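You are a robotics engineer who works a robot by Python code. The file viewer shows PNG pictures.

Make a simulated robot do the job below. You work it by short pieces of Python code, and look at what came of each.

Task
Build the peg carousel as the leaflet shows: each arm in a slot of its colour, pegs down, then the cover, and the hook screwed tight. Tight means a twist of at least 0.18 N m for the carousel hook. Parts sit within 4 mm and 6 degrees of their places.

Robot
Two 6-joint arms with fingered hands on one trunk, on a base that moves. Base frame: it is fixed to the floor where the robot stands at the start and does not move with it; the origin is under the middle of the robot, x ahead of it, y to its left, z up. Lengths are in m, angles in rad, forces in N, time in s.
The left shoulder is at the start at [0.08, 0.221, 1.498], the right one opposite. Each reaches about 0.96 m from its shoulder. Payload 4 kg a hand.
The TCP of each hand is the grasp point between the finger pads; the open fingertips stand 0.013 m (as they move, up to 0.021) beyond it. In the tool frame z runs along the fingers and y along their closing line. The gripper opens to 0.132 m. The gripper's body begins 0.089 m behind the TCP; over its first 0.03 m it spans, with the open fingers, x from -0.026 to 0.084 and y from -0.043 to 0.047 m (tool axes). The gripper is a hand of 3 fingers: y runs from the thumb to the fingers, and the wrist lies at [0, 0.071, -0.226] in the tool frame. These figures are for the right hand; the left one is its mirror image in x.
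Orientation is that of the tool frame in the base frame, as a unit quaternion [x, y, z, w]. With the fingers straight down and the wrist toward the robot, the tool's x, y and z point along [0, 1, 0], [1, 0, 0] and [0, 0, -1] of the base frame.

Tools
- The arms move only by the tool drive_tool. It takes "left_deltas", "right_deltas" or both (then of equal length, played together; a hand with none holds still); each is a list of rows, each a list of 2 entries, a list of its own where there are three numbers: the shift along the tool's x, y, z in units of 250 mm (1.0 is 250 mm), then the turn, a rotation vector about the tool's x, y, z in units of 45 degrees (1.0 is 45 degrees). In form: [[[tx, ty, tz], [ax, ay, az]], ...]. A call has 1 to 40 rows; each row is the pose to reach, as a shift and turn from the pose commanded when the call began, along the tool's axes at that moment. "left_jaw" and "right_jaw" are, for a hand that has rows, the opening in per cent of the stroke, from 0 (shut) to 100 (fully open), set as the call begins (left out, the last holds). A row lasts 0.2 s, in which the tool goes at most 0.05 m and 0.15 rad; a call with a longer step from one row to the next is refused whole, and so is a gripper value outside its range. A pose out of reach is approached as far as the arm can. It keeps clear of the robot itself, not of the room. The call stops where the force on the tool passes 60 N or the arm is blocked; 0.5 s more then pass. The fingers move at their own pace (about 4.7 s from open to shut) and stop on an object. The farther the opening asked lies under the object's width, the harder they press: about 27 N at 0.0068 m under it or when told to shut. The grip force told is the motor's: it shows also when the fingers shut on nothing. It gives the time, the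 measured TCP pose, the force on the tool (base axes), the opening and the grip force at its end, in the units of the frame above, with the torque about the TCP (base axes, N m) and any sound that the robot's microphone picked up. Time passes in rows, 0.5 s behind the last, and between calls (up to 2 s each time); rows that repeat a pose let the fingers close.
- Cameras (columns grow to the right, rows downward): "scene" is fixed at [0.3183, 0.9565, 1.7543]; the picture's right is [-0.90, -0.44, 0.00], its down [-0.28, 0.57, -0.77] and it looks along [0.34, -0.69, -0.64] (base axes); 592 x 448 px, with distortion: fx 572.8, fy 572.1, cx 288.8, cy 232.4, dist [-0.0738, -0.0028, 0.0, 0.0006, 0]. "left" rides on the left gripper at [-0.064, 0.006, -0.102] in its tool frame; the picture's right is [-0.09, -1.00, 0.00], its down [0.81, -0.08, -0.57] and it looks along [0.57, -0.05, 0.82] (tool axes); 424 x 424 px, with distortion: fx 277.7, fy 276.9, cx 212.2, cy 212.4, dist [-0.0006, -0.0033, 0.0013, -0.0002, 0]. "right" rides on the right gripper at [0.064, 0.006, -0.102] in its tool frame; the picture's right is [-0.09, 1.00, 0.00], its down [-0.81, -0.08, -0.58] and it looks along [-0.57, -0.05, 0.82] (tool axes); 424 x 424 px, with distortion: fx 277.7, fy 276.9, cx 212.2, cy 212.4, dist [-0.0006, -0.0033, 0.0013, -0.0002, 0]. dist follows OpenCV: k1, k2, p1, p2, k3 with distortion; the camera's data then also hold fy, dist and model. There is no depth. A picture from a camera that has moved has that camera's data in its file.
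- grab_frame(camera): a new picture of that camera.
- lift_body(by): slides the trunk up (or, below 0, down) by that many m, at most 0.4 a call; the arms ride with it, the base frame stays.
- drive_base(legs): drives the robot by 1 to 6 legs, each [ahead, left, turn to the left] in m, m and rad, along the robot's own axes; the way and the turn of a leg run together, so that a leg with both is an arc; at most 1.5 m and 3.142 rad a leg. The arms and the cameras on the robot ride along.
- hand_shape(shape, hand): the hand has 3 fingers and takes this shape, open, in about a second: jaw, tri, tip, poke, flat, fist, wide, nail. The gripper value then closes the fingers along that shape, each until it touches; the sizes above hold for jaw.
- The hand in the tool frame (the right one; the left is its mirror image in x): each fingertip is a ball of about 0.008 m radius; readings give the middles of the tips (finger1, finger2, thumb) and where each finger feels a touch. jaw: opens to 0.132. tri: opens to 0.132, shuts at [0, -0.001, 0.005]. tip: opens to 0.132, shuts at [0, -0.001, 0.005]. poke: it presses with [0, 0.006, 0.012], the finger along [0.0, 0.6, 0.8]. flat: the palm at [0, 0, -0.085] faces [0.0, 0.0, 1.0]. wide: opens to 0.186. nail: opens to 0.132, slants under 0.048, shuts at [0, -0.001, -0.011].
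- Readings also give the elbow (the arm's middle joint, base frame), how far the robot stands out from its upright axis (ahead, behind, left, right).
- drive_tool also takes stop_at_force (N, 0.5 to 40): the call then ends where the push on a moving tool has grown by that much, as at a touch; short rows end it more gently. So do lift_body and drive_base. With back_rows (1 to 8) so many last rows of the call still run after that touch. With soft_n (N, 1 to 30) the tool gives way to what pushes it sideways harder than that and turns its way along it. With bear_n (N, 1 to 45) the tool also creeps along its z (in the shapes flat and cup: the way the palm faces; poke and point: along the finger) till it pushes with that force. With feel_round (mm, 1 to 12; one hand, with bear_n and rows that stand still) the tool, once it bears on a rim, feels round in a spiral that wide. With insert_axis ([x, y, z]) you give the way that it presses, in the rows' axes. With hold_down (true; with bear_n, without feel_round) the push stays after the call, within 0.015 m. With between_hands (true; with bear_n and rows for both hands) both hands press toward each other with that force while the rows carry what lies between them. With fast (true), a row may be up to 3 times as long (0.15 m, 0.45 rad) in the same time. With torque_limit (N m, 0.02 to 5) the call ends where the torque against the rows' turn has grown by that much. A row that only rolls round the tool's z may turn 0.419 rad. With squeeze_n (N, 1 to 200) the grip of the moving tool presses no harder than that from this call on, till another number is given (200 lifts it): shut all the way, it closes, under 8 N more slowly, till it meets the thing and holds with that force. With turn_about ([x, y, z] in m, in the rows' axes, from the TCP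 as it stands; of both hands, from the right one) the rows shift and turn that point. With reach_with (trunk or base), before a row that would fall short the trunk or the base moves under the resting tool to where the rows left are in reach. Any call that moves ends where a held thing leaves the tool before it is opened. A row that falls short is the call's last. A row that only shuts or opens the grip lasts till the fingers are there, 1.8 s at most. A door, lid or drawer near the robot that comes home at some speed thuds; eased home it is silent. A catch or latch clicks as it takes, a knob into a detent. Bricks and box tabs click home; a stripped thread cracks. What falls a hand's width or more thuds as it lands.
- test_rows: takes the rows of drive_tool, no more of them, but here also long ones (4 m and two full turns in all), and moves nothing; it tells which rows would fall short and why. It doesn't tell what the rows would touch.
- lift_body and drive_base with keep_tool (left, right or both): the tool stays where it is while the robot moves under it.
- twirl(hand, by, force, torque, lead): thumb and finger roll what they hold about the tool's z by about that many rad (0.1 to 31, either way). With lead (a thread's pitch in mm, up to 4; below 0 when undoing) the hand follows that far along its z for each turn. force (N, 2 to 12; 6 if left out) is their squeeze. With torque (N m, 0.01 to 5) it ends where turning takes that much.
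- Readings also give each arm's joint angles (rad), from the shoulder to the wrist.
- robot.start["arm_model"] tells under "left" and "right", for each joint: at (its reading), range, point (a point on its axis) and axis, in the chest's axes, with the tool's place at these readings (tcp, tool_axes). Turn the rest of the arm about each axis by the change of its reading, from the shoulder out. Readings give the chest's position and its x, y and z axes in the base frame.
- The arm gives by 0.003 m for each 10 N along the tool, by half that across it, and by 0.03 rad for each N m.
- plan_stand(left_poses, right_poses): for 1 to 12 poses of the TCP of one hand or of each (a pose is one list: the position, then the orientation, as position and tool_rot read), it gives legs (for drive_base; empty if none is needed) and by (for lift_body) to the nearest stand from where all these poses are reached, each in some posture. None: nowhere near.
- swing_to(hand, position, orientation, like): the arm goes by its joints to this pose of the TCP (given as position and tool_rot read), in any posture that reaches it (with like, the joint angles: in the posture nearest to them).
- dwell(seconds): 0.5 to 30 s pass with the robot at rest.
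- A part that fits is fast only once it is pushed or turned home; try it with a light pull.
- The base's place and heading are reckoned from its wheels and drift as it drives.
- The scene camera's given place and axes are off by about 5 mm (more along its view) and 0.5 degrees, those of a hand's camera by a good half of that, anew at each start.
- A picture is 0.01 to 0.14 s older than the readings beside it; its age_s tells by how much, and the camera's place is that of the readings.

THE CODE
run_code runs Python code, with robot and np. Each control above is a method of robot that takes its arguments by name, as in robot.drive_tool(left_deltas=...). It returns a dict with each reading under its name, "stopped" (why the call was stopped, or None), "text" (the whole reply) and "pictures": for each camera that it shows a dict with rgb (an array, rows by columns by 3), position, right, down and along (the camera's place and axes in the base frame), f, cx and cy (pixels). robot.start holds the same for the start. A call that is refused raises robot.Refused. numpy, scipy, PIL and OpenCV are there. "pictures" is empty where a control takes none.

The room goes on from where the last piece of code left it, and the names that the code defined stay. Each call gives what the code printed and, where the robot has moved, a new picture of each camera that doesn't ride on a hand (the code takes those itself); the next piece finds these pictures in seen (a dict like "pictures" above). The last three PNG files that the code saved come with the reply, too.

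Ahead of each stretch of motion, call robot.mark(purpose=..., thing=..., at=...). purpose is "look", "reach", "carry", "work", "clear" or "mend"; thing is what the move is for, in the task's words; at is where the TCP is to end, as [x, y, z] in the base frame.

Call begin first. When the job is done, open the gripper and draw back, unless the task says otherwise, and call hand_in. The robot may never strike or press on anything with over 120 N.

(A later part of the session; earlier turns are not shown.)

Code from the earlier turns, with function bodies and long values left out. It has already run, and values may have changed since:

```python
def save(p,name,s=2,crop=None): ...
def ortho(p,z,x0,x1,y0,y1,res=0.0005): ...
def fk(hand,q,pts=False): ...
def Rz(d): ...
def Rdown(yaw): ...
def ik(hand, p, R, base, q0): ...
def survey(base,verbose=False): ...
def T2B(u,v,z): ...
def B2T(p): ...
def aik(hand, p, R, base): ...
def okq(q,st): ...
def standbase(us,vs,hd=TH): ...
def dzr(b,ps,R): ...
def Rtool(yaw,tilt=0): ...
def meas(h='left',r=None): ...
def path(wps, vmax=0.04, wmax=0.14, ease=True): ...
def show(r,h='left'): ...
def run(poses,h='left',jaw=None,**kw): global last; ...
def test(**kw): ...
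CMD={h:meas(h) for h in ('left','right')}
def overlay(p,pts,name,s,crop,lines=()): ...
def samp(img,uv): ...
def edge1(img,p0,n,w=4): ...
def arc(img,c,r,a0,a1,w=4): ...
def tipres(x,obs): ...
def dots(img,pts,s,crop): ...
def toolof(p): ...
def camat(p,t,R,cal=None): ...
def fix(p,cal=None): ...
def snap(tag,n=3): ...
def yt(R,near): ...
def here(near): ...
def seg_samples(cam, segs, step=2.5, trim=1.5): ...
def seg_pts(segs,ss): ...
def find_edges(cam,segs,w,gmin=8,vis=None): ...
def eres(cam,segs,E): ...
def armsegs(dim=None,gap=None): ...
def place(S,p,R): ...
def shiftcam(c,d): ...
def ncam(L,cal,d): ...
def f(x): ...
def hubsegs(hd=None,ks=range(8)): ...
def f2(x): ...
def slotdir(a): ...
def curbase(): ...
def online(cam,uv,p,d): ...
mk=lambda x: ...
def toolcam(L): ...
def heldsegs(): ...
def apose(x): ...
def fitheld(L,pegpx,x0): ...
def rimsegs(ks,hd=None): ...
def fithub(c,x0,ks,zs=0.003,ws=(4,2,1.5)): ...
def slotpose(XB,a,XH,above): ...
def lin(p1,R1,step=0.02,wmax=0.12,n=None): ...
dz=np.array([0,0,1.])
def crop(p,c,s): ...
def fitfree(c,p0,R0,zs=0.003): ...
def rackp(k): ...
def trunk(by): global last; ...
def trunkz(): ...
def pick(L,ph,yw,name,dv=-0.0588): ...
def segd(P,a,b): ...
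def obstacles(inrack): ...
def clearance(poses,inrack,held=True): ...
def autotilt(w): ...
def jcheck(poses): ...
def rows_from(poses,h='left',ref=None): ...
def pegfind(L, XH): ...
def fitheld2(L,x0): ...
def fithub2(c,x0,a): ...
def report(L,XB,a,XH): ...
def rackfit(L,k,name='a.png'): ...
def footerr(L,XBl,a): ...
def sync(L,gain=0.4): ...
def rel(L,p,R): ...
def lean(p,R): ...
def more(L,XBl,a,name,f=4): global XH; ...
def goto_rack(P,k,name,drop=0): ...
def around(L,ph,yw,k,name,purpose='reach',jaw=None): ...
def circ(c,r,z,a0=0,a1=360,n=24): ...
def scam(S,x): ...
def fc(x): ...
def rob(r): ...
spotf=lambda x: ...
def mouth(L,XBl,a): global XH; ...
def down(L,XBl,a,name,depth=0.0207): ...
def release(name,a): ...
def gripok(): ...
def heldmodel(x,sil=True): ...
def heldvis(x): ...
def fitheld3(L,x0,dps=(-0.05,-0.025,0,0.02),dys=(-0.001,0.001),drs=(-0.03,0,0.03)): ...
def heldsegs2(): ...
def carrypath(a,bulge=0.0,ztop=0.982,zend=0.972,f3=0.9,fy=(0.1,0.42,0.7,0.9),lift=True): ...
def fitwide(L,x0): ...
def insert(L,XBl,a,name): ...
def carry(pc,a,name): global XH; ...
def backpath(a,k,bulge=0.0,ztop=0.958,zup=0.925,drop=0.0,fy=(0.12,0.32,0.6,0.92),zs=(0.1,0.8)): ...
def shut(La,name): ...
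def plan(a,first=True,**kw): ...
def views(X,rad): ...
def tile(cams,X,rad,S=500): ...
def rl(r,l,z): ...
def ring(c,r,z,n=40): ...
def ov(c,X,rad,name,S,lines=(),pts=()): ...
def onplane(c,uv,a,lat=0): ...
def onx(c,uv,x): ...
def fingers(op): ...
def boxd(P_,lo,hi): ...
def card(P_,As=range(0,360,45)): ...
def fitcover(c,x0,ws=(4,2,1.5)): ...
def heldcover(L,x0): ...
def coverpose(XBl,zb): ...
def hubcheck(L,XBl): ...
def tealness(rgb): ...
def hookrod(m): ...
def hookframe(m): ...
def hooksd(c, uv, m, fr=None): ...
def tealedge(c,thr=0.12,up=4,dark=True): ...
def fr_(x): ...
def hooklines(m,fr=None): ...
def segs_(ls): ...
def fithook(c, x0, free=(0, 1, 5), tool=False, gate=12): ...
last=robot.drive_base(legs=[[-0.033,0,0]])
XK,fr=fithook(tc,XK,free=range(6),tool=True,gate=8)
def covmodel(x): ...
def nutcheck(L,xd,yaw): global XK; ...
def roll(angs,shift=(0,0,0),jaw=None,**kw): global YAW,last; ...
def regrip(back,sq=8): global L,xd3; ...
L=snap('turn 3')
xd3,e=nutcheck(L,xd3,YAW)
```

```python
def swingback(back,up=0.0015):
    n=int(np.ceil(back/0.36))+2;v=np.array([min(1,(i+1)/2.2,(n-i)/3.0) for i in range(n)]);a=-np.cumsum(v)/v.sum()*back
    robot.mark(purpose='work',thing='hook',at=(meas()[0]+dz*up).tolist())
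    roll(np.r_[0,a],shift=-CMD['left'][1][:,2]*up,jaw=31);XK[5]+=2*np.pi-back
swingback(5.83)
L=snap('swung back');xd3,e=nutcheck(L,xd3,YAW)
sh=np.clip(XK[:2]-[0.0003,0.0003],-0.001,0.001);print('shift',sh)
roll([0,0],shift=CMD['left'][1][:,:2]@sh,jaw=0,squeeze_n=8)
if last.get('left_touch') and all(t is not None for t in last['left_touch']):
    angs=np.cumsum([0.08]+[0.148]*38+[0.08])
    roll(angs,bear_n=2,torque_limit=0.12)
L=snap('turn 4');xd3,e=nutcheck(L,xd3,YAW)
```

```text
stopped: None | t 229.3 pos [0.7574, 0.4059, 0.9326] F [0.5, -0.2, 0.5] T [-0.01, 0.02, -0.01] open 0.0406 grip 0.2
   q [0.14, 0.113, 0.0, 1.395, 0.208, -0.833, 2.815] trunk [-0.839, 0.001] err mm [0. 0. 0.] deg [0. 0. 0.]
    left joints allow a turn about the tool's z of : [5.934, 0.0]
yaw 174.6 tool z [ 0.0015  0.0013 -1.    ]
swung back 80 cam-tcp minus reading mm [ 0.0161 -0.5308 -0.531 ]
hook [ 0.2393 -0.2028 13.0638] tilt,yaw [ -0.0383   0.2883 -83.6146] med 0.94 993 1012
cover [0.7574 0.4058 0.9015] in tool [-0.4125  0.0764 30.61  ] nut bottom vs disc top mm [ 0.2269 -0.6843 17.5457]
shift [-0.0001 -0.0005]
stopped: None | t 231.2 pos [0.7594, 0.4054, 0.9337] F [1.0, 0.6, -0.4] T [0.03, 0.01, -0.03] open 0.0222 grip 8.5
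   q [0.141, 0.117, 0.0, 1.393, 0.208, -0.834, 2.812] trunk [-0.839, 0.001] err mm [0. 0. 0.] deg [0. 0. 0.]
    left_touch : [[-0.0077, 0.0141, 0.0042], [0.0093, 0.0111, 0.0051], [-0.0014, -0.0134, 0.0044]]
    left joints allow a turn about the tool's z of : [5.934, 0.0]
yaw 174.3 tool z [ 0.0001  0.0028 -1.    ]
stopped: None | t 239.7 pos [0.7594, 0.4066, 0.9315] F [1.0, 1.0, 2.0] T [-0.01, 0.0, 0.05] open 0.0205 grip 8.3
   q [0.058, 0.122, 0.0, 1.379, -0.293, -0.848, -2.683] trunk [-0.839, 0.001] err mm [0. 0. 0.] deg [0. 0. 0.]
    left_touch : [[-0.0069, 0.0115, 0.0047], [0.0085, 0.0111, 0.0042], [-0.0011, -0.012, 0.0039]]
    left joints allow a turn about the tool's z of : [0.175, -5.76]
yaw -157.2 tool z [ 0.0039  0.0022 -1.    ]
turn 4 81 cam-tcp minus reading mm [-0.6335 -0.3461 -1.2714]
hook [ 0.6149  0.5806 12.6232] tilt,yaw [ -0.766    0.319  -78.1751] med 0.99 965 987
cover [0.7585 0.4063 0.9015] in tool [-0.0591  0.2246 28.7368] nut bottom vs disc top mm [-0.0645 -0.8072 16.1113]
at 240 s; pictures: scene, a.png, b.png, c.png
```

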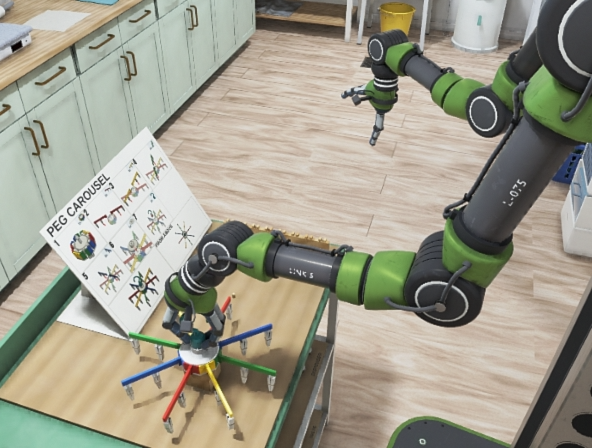

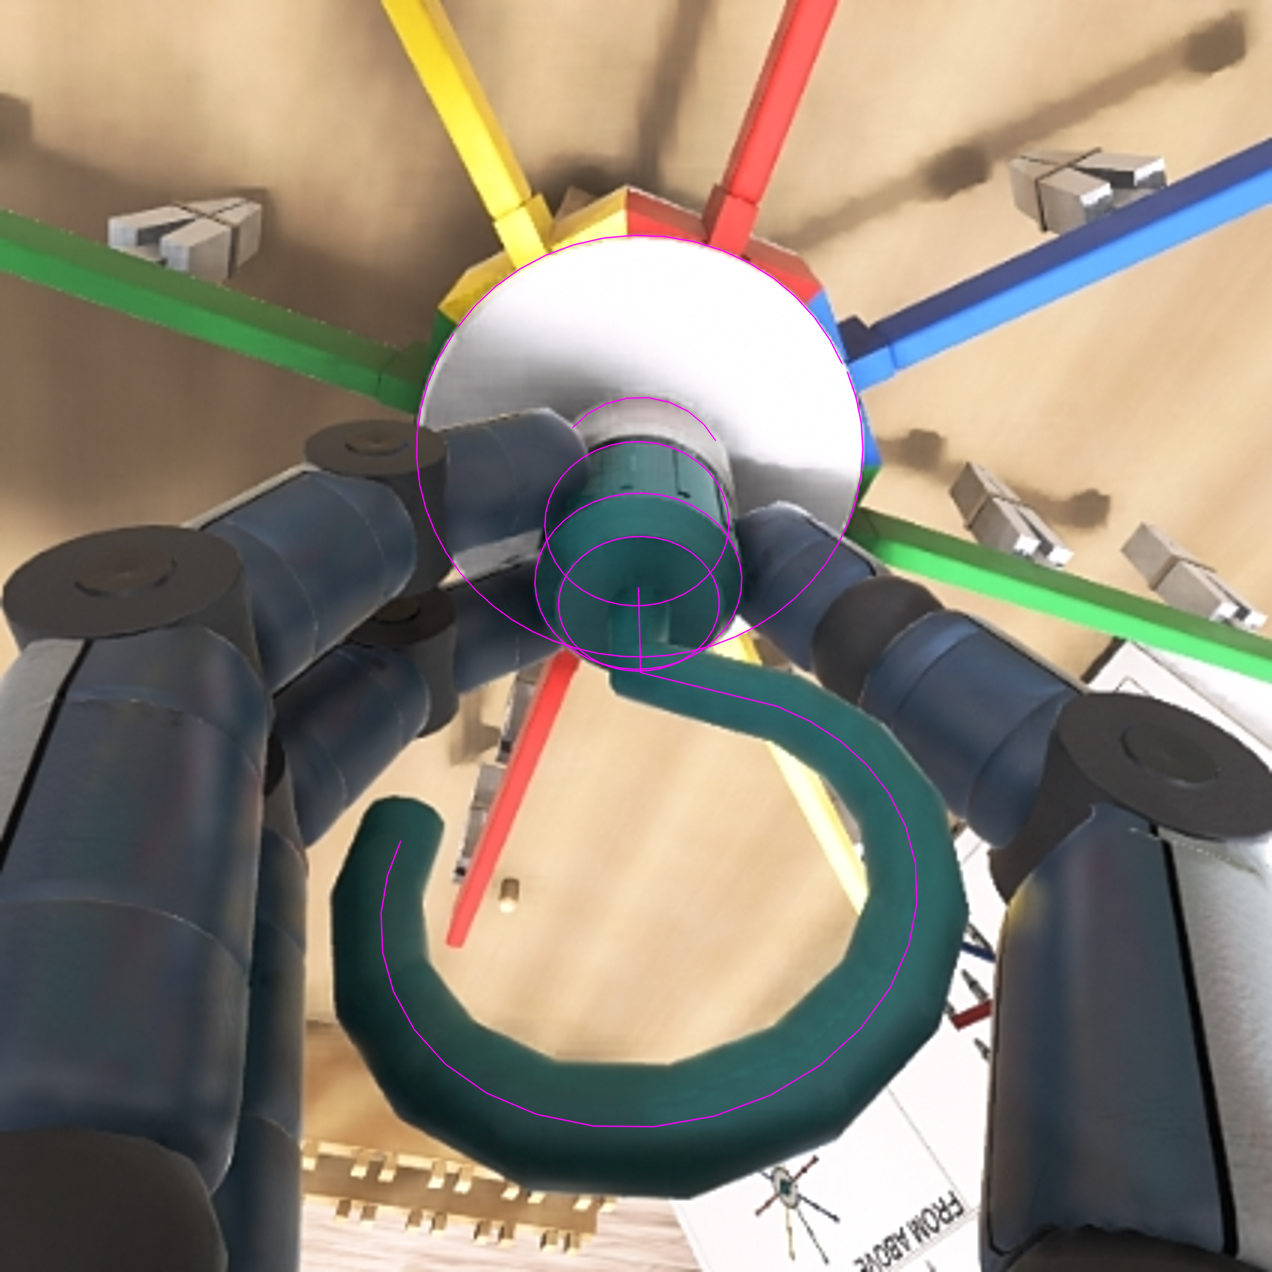

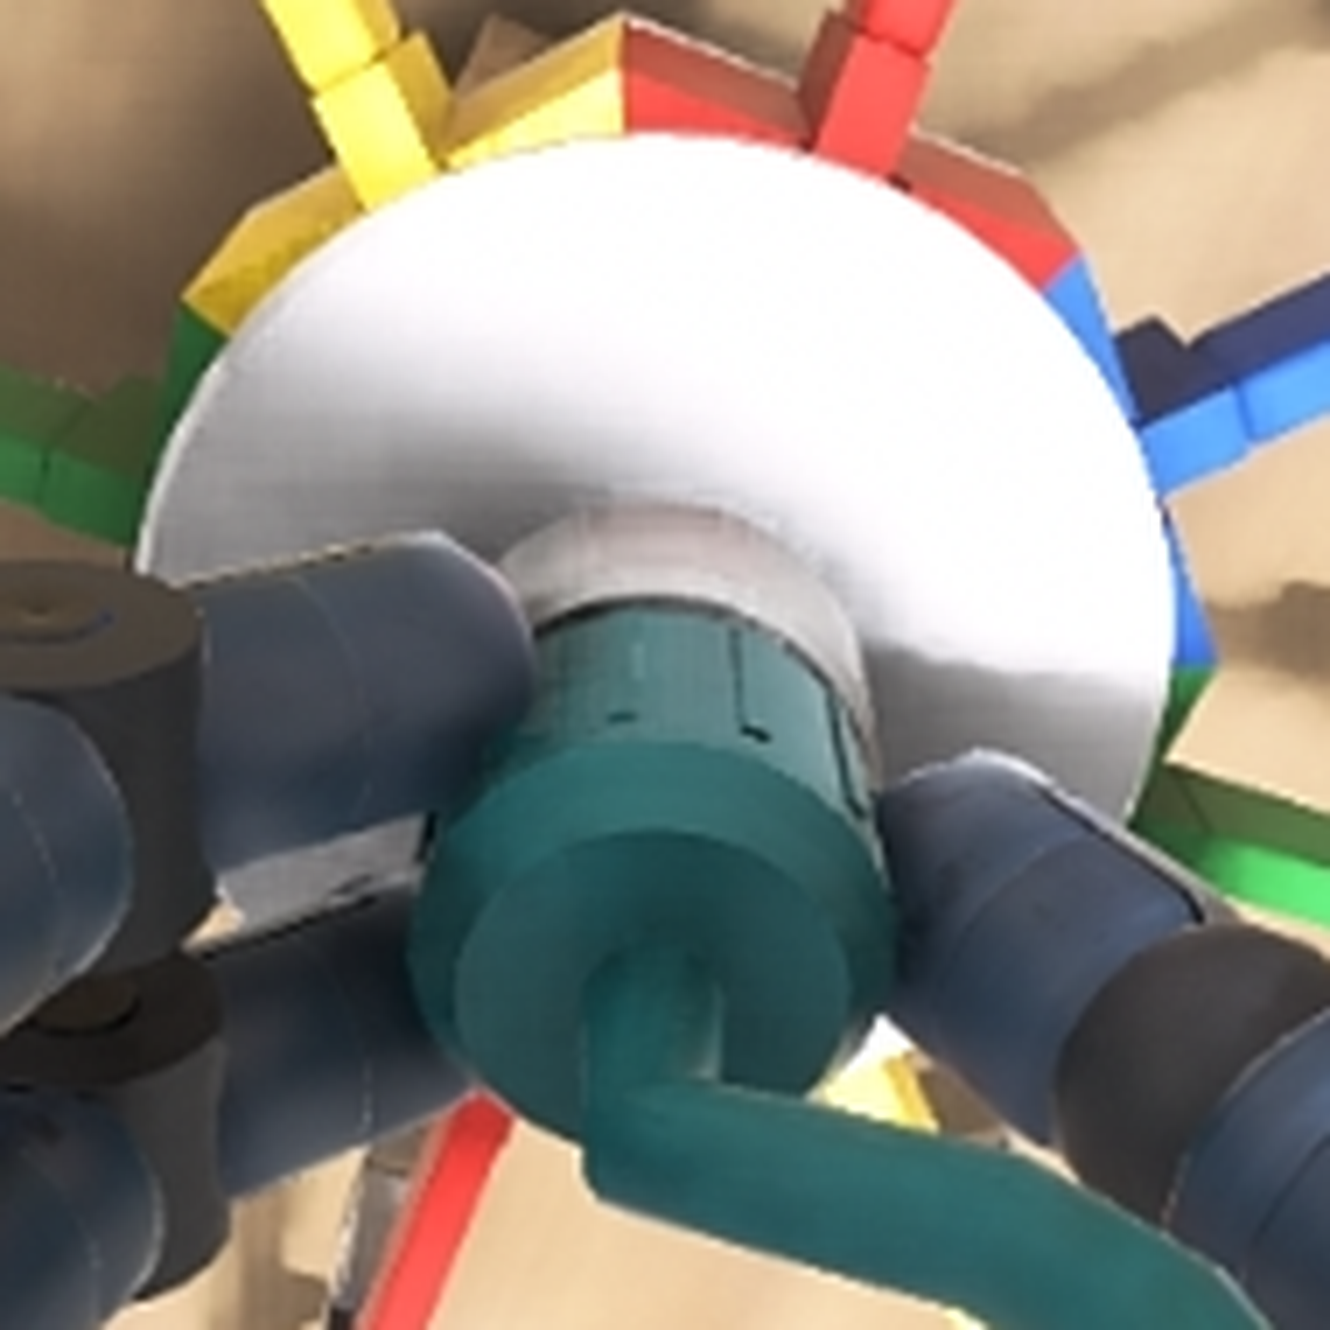

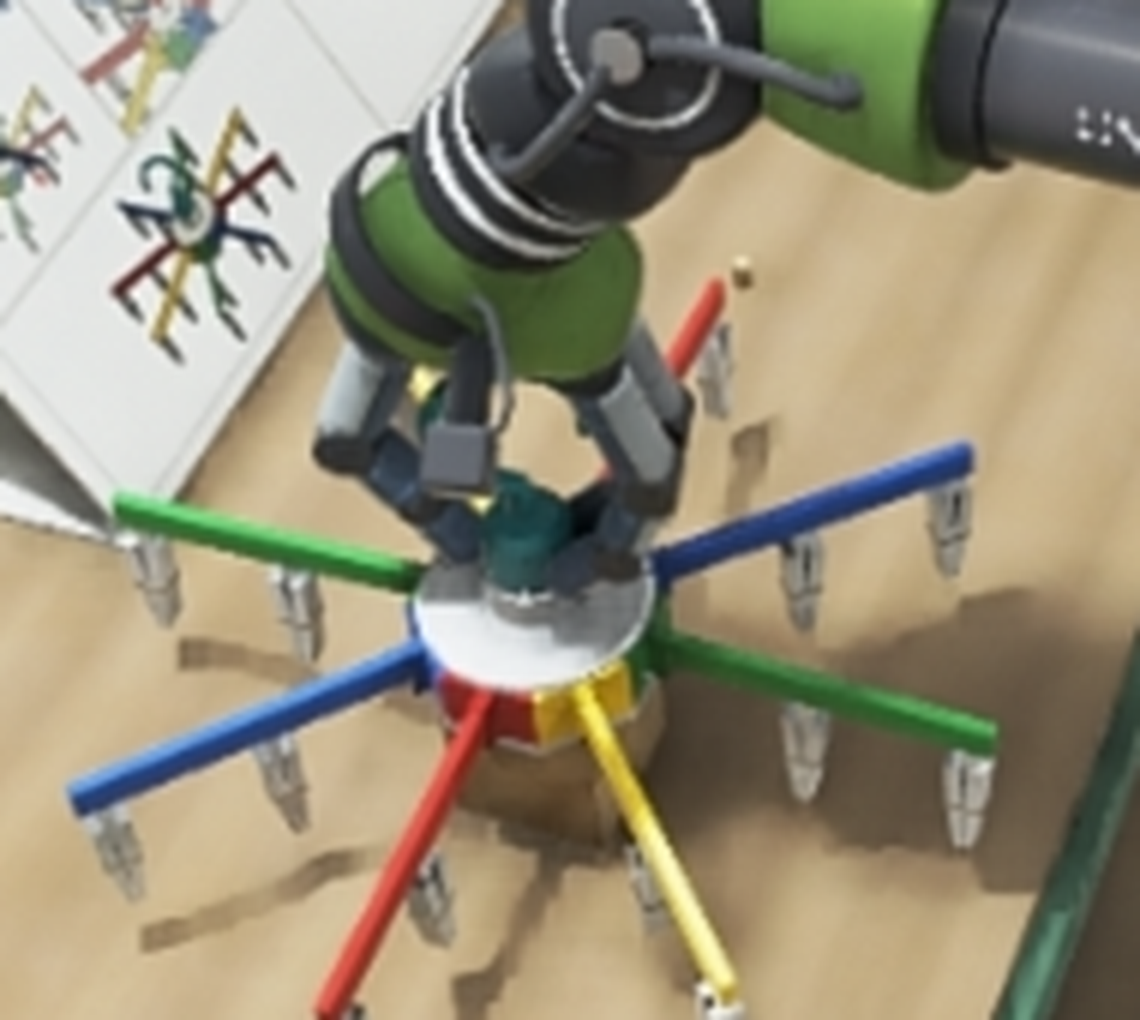

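```python
swingback(5.78)
L=snap('swung back');xd3,e=nutcheck(L,xd3,YAW)
sh=np.clip(XK[:2]-[0.0003,0.0003],-0.001,0.001);print('shift',sh)
roll([0,0],shift=CMD['left'][1][:,:2]@sh,jaw=0,squeeze_n=8)
if last.get('left_touch') and all(t is not None for t in last['left_touch']):
    angs=np.cumsum([0.08]+[0.14]*38+[0.08])
    roll(angs,bear_n=2,torque_limit=0.11)
L=snap('turn 5');xd3,e=nutcheck(L,xd3,YAW)
```

```text
stopped: None | t 244.2 pos [0.7585, 0.4049, 0.9334] F [0.8, -0.4, -0.6] T [0.0, 0.02, 0.03] open 0.0417 grip 0.0
   q [0.14, 0.117, 0.0, 1.391, 0.213, -0.833, 2.805] trunk [-0.839, 0.001] err mm [0. 0. 0.] deg [0. 0. 0.]
    left joints allow a turn about the tool's z of : [5.934, 0.0]
yaw 173.8 tool z [ 0.0015  0.0013 -1.    ]
swung back 82 cam-tcp minus reading mm [-1.1699  0.6573 -1.4466]
hook [ 0.4876  0.7463 14.1398] tilt,yaw [ -0.5956   0.4784 -48.5975] med 0.69 852 913
cover [0.7566 0.4062 0.9023] in tool [-0.5345  0.7148 29.6948] nut bottom vs disc top mm [-0.1191 -1.0491 15.5527]
shift [0.0002 0.0004]
stopped: None | t 246.0 pos [0.758, 0.4062, 0.9324] F [1.1, 0.0, 0.4] T [0.03, 0.0, -0.01] open 0.0208 grip 7.9
   q [0.14, 0.117, 0.0, 1.389, 0.215, -0.833, 2.8] trunk [-0.839, 0.001] err mm [0. 0. 0.] deg [0. 0. 0.]
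    left_touch : [[-0.0081, 0.0132, 0.0046], [0.0087, 0.0121, 0.0046], [-0.0013, -0.0125, 0.0039]]
    left joints allow a turn about the tool's z of : [5.934, 0.0]
yaw 173.8 tool z [ 0.0016  0.0042 -1.    ]
stopped: None | t 254.6 pos [0.7591, 0.4069, 0.9304] F [3.1, -0.3, 2.2] T [-0.02, -0.05, 0.0] open 0.0213 grip 8.0
   q [0.016, 0.155, 0.0, 1.335, -0.511, -0.976, -2.288] trunk [-0.839, 0.001] err mm [0. 0. 0.] deg [0. 0. 0.]
    left_touch : [[-0.0064, 0.013, 0.0038], [0.0091, 0.0113, 0.0056], [-0.001, -0.0117, 0.0039]]
    left joints allow a turn about the tool's z of : [0.349, -5.585]
yaw -140.2 tool z [-0.0028  0.0035 -1.    ]
turn 5 83 cam-tcp minus reading mm [-0.9434 -0.4496 -1.4544]
hook [ 0.5617  1.4912 12.9146] tilt,yaw [ -1.2401   0.6647 -42.4692] med 0.84 809 984
cover [0.7575 0.4065 0.9021] in tool [-0.3226  0.4502 26.8494] nut bottom vs disc top mm [-0.1561 -1.3787 13.9326]
at 255 s; pictures: scene, a.png, b.png, c.png
```

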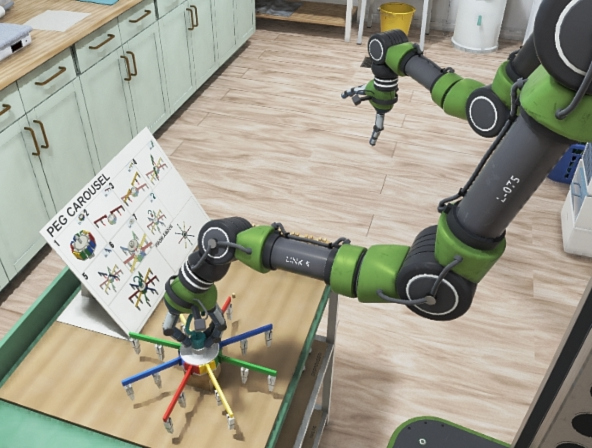

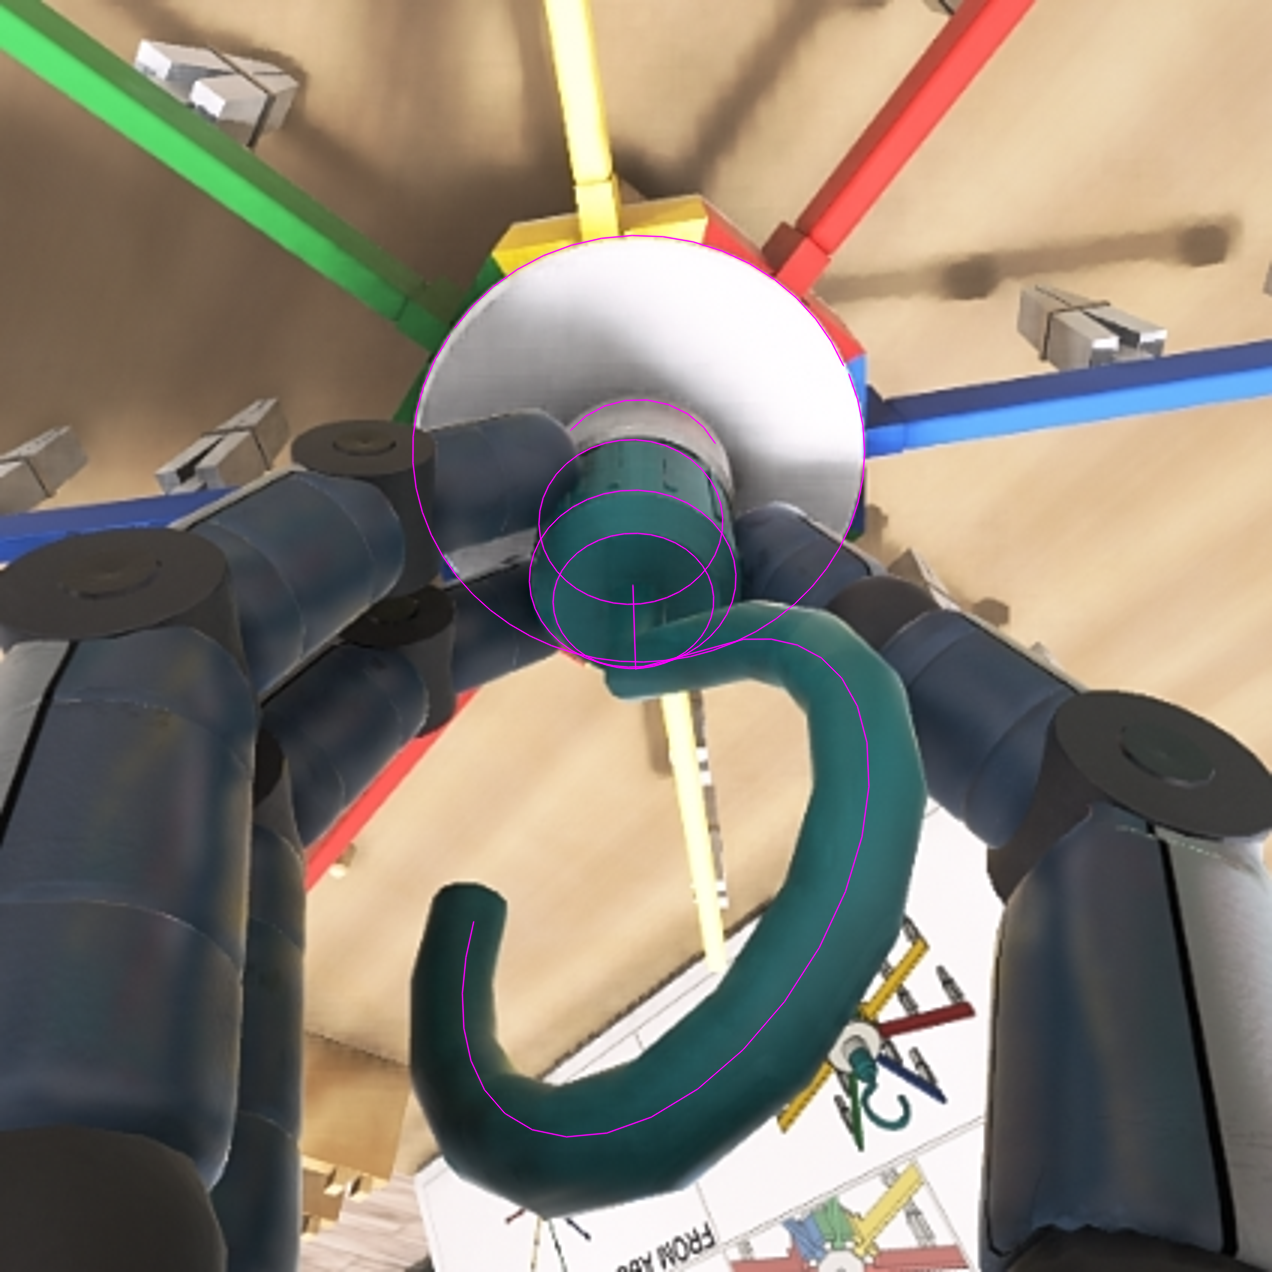

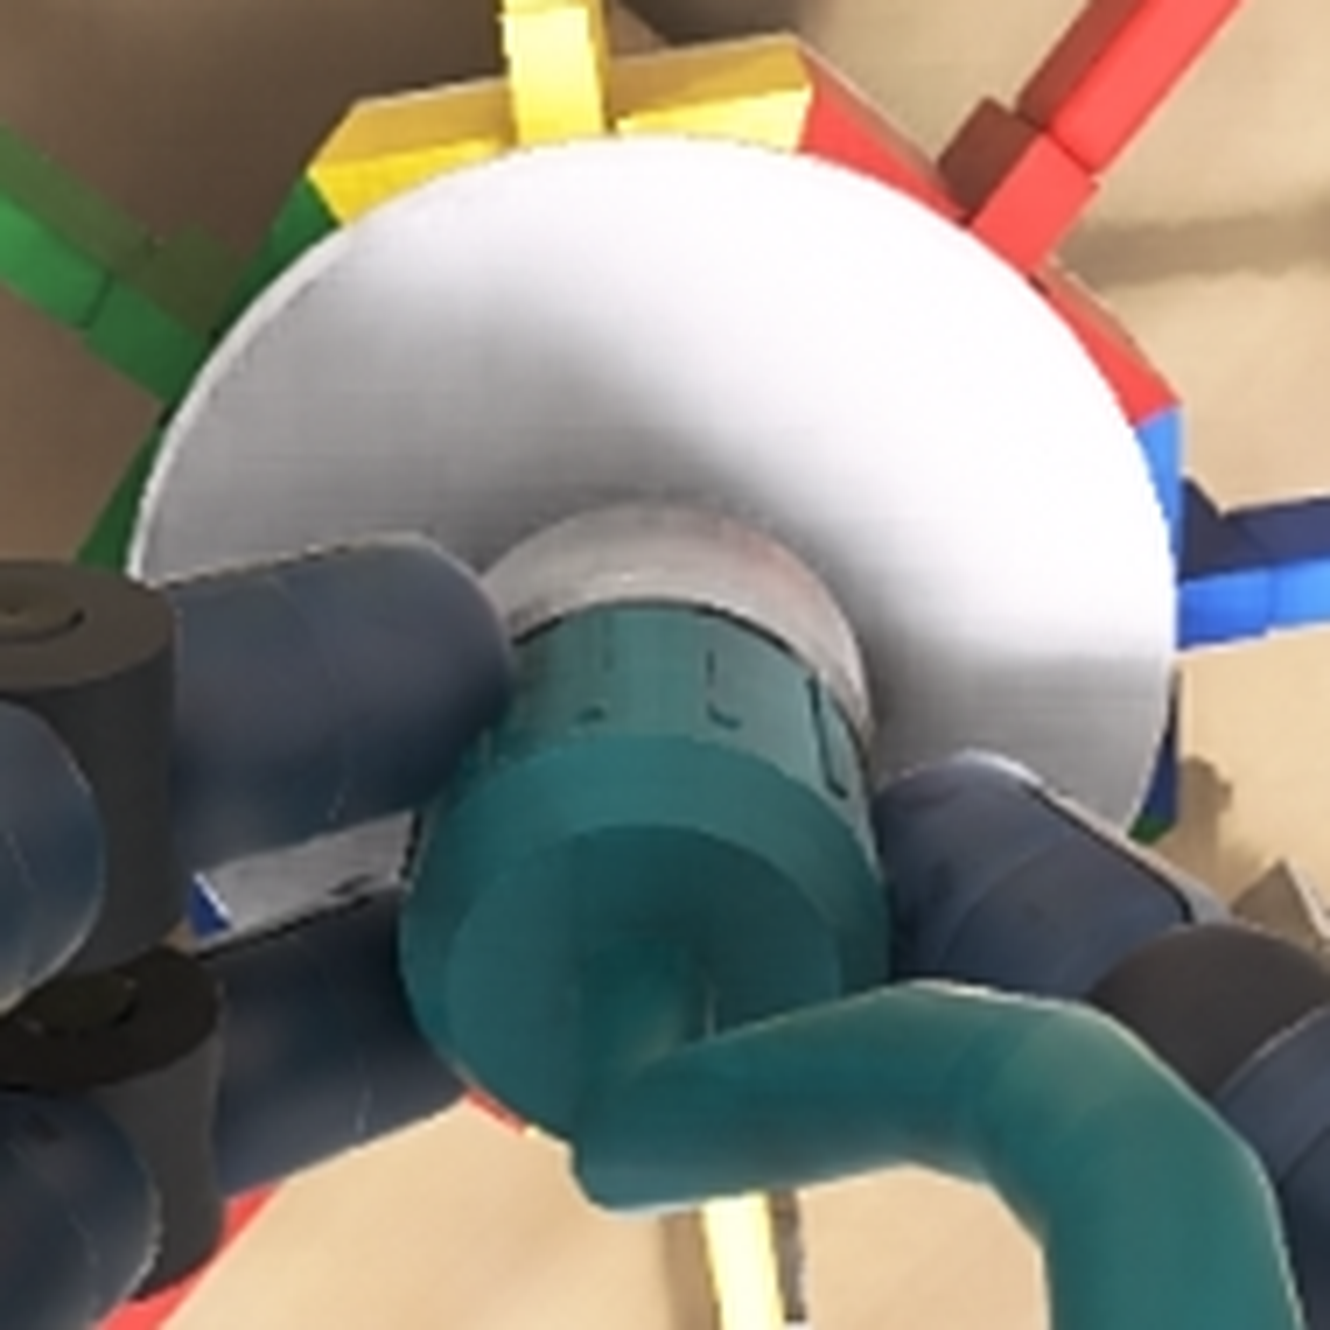

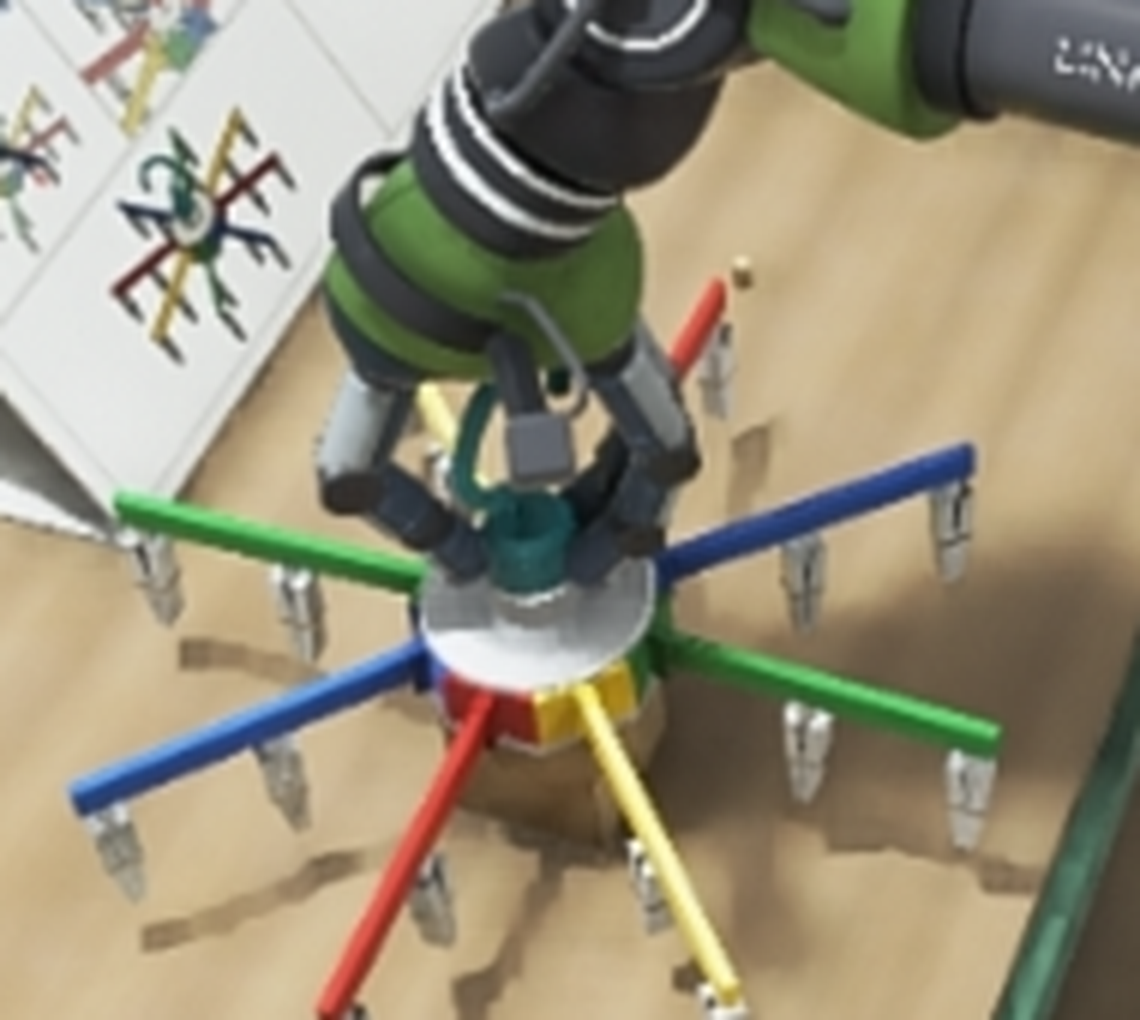

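```python
swingback(5.48)
L=snap('swung back');xd3,e=nutcheck(L,xd3,YAW)
sh=np.clip(XK[:2]-[0.0003,0.0005],-0.0006,0.0006);print('shift',sh)
roll([0,0],shift=CMD['left'][1][:,:2]@sh,jaw=0,squeeze_n=8)
if last.get('left_touch') and all(t is not None for t in last['left_touch']):
    angs=np.cumsum([0.08]+[0.135]*38+[0.08])
    roll(angs,bear_n=2,torque_limit=0.11)
L=snap('turn 6');xd3,e=nutcheck(L,xd3,YAW)
```

```text
stopped: None | t 259.0 pos [0.7585, 0.4049, 0.93] F [0.1, -0.4, 0.3] T [-0.03, 0.0, 0.0] open 0.042 grip 0.1
   q [0.143, 0.117, 0.0, 1.384, 0.223, -0.824, 2.798] trunk [-0.839, 0.001] err mm [0. 0. 0.] deg [0. 0. 0.]
    left joints allow a turn about the tool's z of : [5.934, 0.0]
yaw 174.1 tool z [ 0.0027 -0.003  -1.    ]
swung back 84 cam-tcp minus reading mm [-0.8589  0.4117 -0.2673]
hook [ 1.3749 -0.5918 14.2251] tilt,yaw [0.0254 3.6833 3.927 ] med 0.4 552 665
cover [0.7578 0.406  0.902 ] in tool [-0.7074 -0.0661 27.7178] nut bottom vs disc top mm [ 0.3043 -2.0974 13.4972]
shift [ 0.0006 -0.0006]
stopped: None | t 261.1 pos [0.7586, 0.4042, 0.9312] F [0.0, 0.0, 0.0] T [-0.01, 0.01, 0.0] open 0.0194 grip 6.0
   q [0.141, 0.117, 0.0, 1.384, 0.22, -0.827, 2.801] trunk [-0.839, 0.001] err mm [0. 0. 0.] deg [0. 0. 0.]
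    left_touch : [[-0.0076, 0.012, 0.0047], [0.0081, 0.011, 0.0052], [0.0004, -0.0129, 0.0041]]
    left joints allow a turn about the tool's z of : [5.934, 0.0]
yaw 174.0 tool z [ 0.0027 -0.003  -1.    ]
stopped: stopped in row 24 (left hand): the torque grew by the amount asked; the commanded pose is now the measured one | t 266.3 pos [0.759, 0.4063, 0.93] F [-1.4, 1.7, 1.0] T [-0.01, -0.03, -0.02] open 0.0205 grip 8.3
   q [0.113, 0.625, 0.0, 0.613, 0.016, -1.937, 0.014] trunk [-0.839, 0.001] err mm [0. 0. 0.] deg [0. 0. 0.]
    left_touch : [[-0.0078, 0.0108, 0.0053], [0.0082, 0.0108, 0.0056], [-0.0001, -0.0128, 0.0046]]
    left joints allow a turn about the tool's z of : [2.967, -2.967]
    stopped in row 24 (left hand) : the torque grew by the amount asked; the commanded pose is now the measured one
yaw 7.5 tool z [-0.0038 -0.0073 -1.    ]
turn 6 85 cam-tcp minus reading mm [-1.0576  0.9086 -1.2777]
hook [ 0.3172  0.0626 11.0952] tilt,yaw [0.3143 9.5276 5.4185] med 1.03 422 1463
cover [0.7583 0.4067 0.9018] in tool [-0.4438  0.465  26.8963] nut bottom vs disc top mm [-0.4304  0.7881 15.7989]
at 266 s; pictures: scene, a.png, b.png, c.png
```

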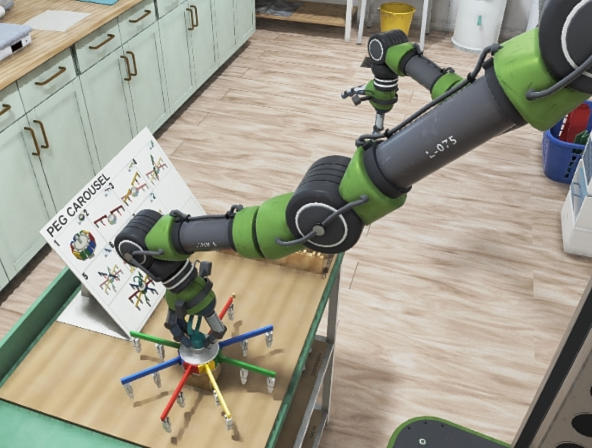

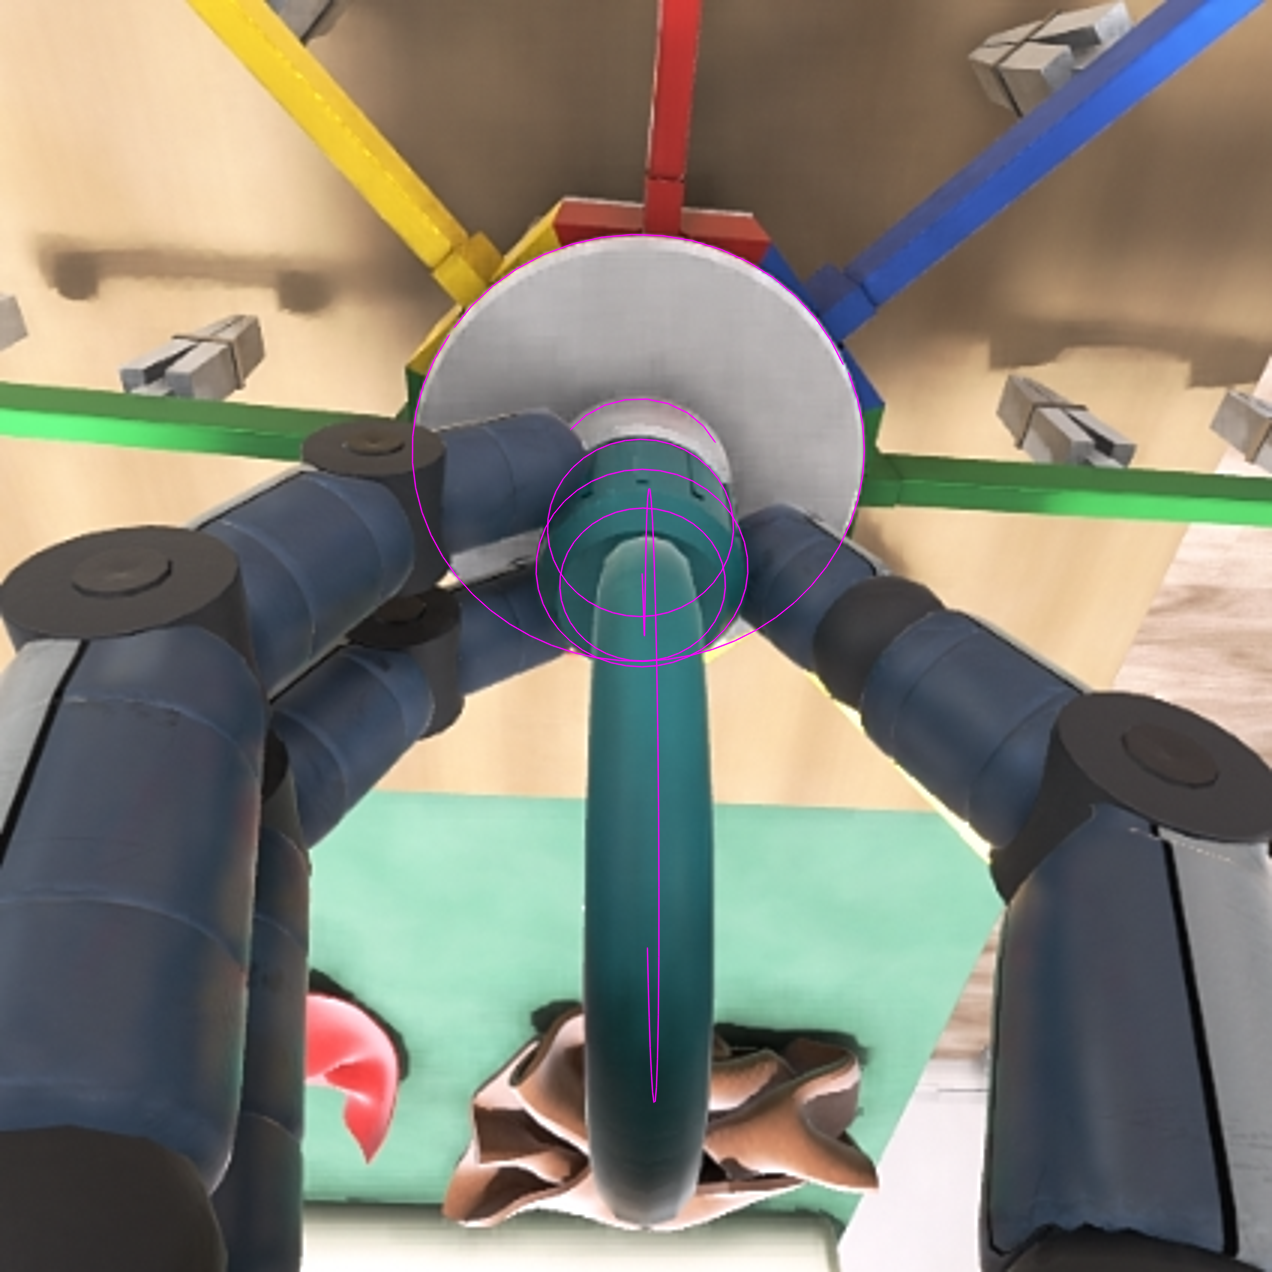

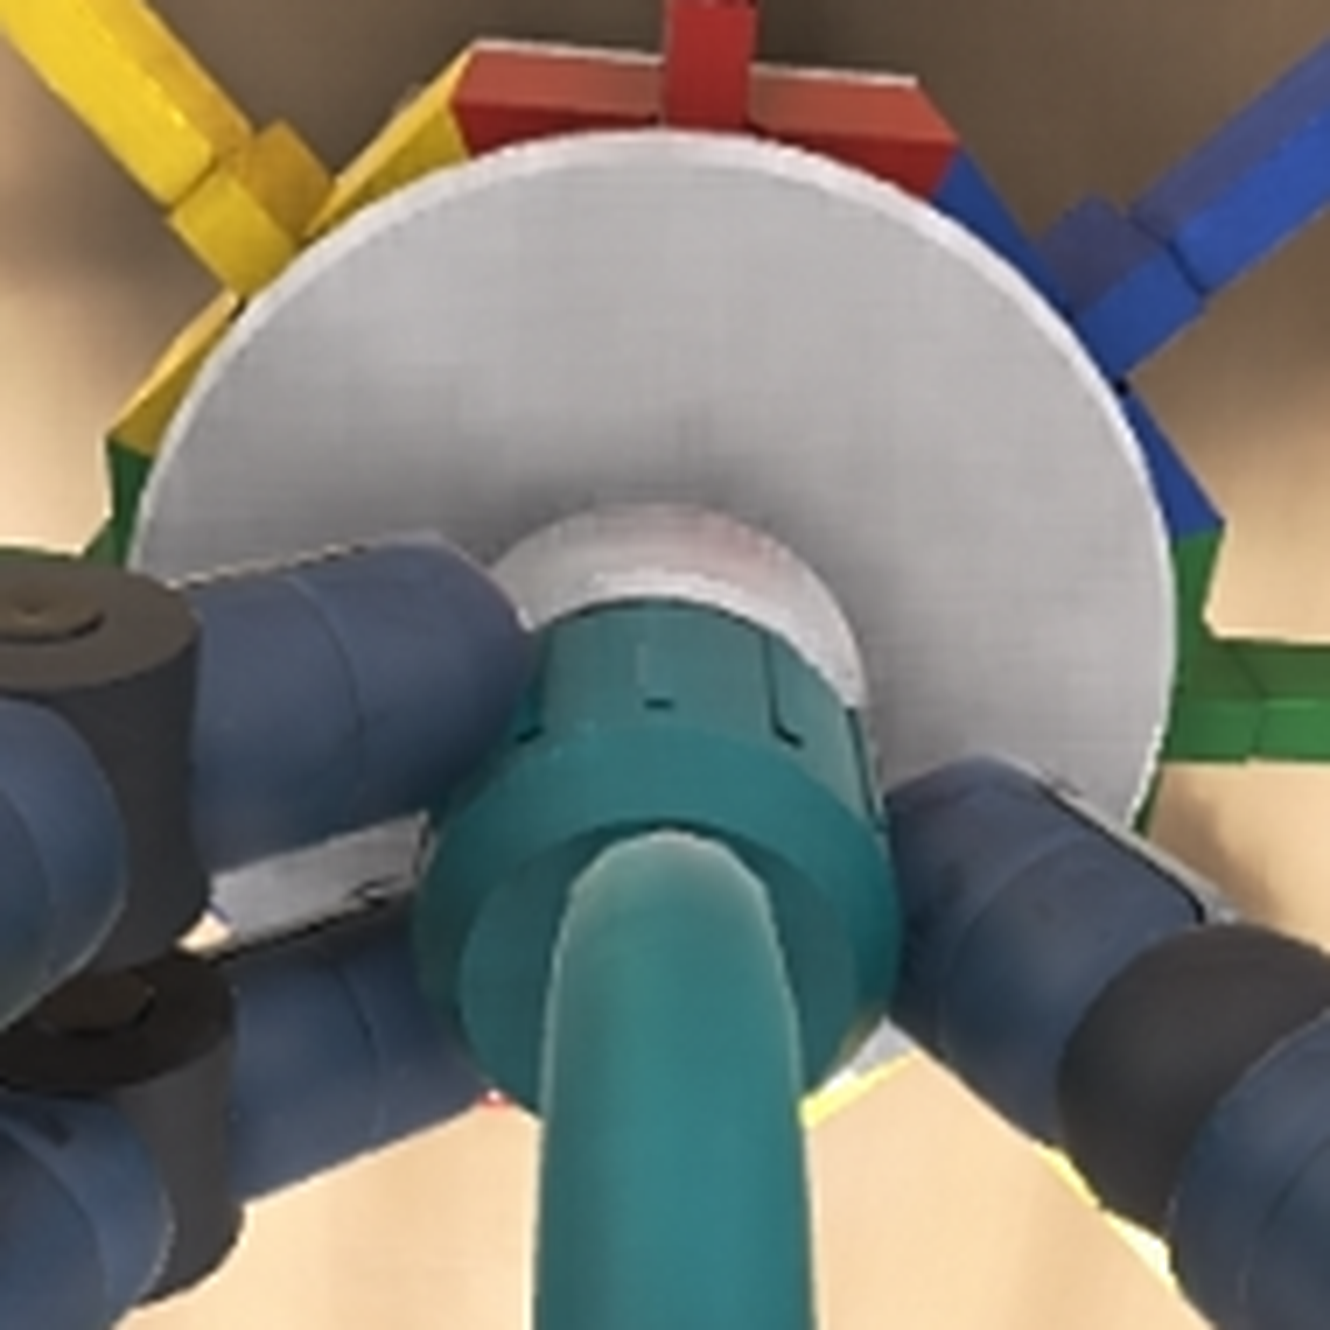

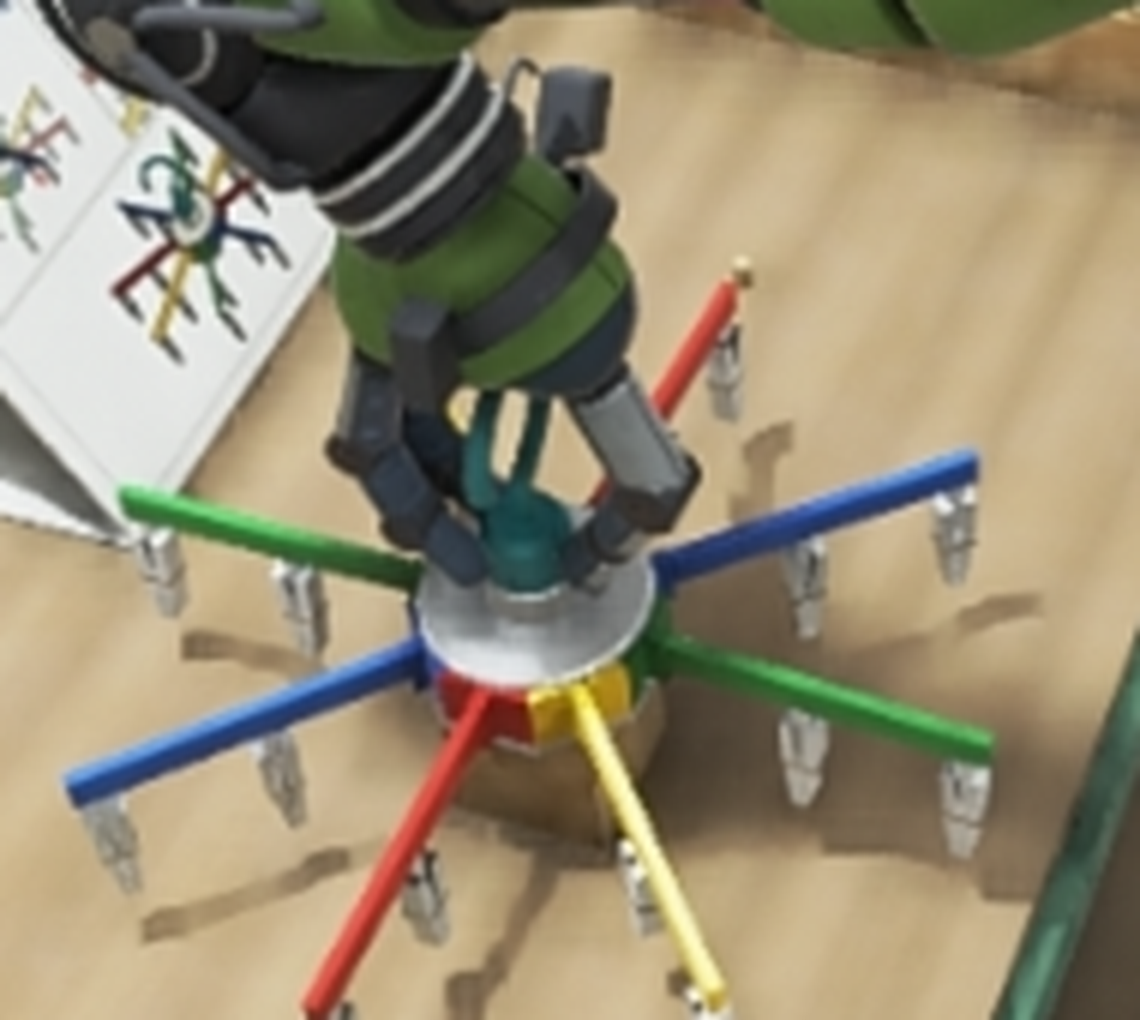

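```python
robot.mark(purpose='work',thing='hook',at=meas()[0].tolist())
Lb=L
roll(np.r_[0,np.cumsum([0.02]*39)],shift=(-0.0002,0.0002,0),squeeze_n=18,bear_n=2,torque_limit=0.27)
print(last['text'])
L=snap('tightened')
save(L,'a.png',3);save(L['S'],'c.png',6,(110,250,300,420))
```

```text
stopped: stopped in row 13 (left hand): the torque grew by the amount asked; the commanded pose is now the measured one | t 270.9 pos [0.759, 0.4067, 0.9297] F [0.8, 1.6, 0.8] T [0.01, 0.0, 0.22] open 0.0199 grip 17.9
   q [0.089, 0.616, 0.0, 0.628, -0.101, -1.934, -0.161] trunk [-0.839, 0.001] err mm [0. 0. 0.] deg [0. 0. 0.]
    left_touch : [[-0.0097, 0.0112, 0.0058], [0.0078, 0.0107, 0.0069], [0.0011, -0.0145, 0.0042]]
    left joints allow a turn about the tool's z of : [2.793, -3.142]
    stopped in row 13 (left hand) : the torque grew by the amount asked; the commanded pose is now the measured one
yaw -3.6 tool z [-0.0016 -0.007  -1.    ]
clock: 270.9
left_position: [0.759, 0.4067, 0.9297]
left_tool_rot: [0.729, 0.685, -0.003, 0.002]
left_force: [0.8, 1.6, 0.8]
left_torque: [0.01, 0.0, 0.22]
left_opening: 0.0199
left_grip_force: 17.9
left_shape: jaw
left_fingertips: [[-0.012, 0.0156, 0.0052], [0.0123, 0.0145, 0.0043], [-0.0004, -0.0202, 0.0036]]
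left_touch: [[-0.0097, 0.0112, 0.0058], [0.0078, 0.0107, 0.0069], [0.0011, -0.0145, 0.0042]]
left_joint angles: [0.089, 0.616, 0.0, 0.628, -0.101, -1.934, -0.161]
left_elbow: [0.5162, 0.3781, 1.3043]
right_position: [0.743, -0.3765, 1.017]
right_tool_rot: [0.827, 0.466, 0.153, 0.275]
right_force: [-0.3, -0.3, -0.3]
right_torque: [0.01, -0.02, -0.01]
right_opening: 0.1318
right_grip_force: 0.1
right_shape: jaw
right_fingertips: [[0.0114, 0.0738, 0.0049], [-0.0119, 0.074, 0.0052], [0.0003, -0.0749, 0.0035]]
right_joint angles: [0.552, 0.241, 0.0, 1.47, -0.003, -1.765, 0.0]
right_elbow: [0.377, -0.1532, 1.2308]
left joints allow a turn about the tool's z of: [2.793, -3.142]
trunk travel left (down, up): [-0.839, 0.001]
robot x, y, heading: [0.1919, 0.1297, 0.006]
stands out: [0.697, 0.29, 0.316, 0.564]
chest position: [0.1953, 0.1313, 1.587]
chest axes: [[1.0, 0.0032, -0.0027], [-0.0032, 1.0, 0.0004], [0.0027, -0.0004, 1.0]]
stopped in row 13 (left hand): the torque grew by the amount asked; the commanded pose is now the measured one
tightened 86 cam-tcp minus reading mm [-0.942   0.4802 -0.2777]
at 271 s; pictures: scene, a.png, c.png
```

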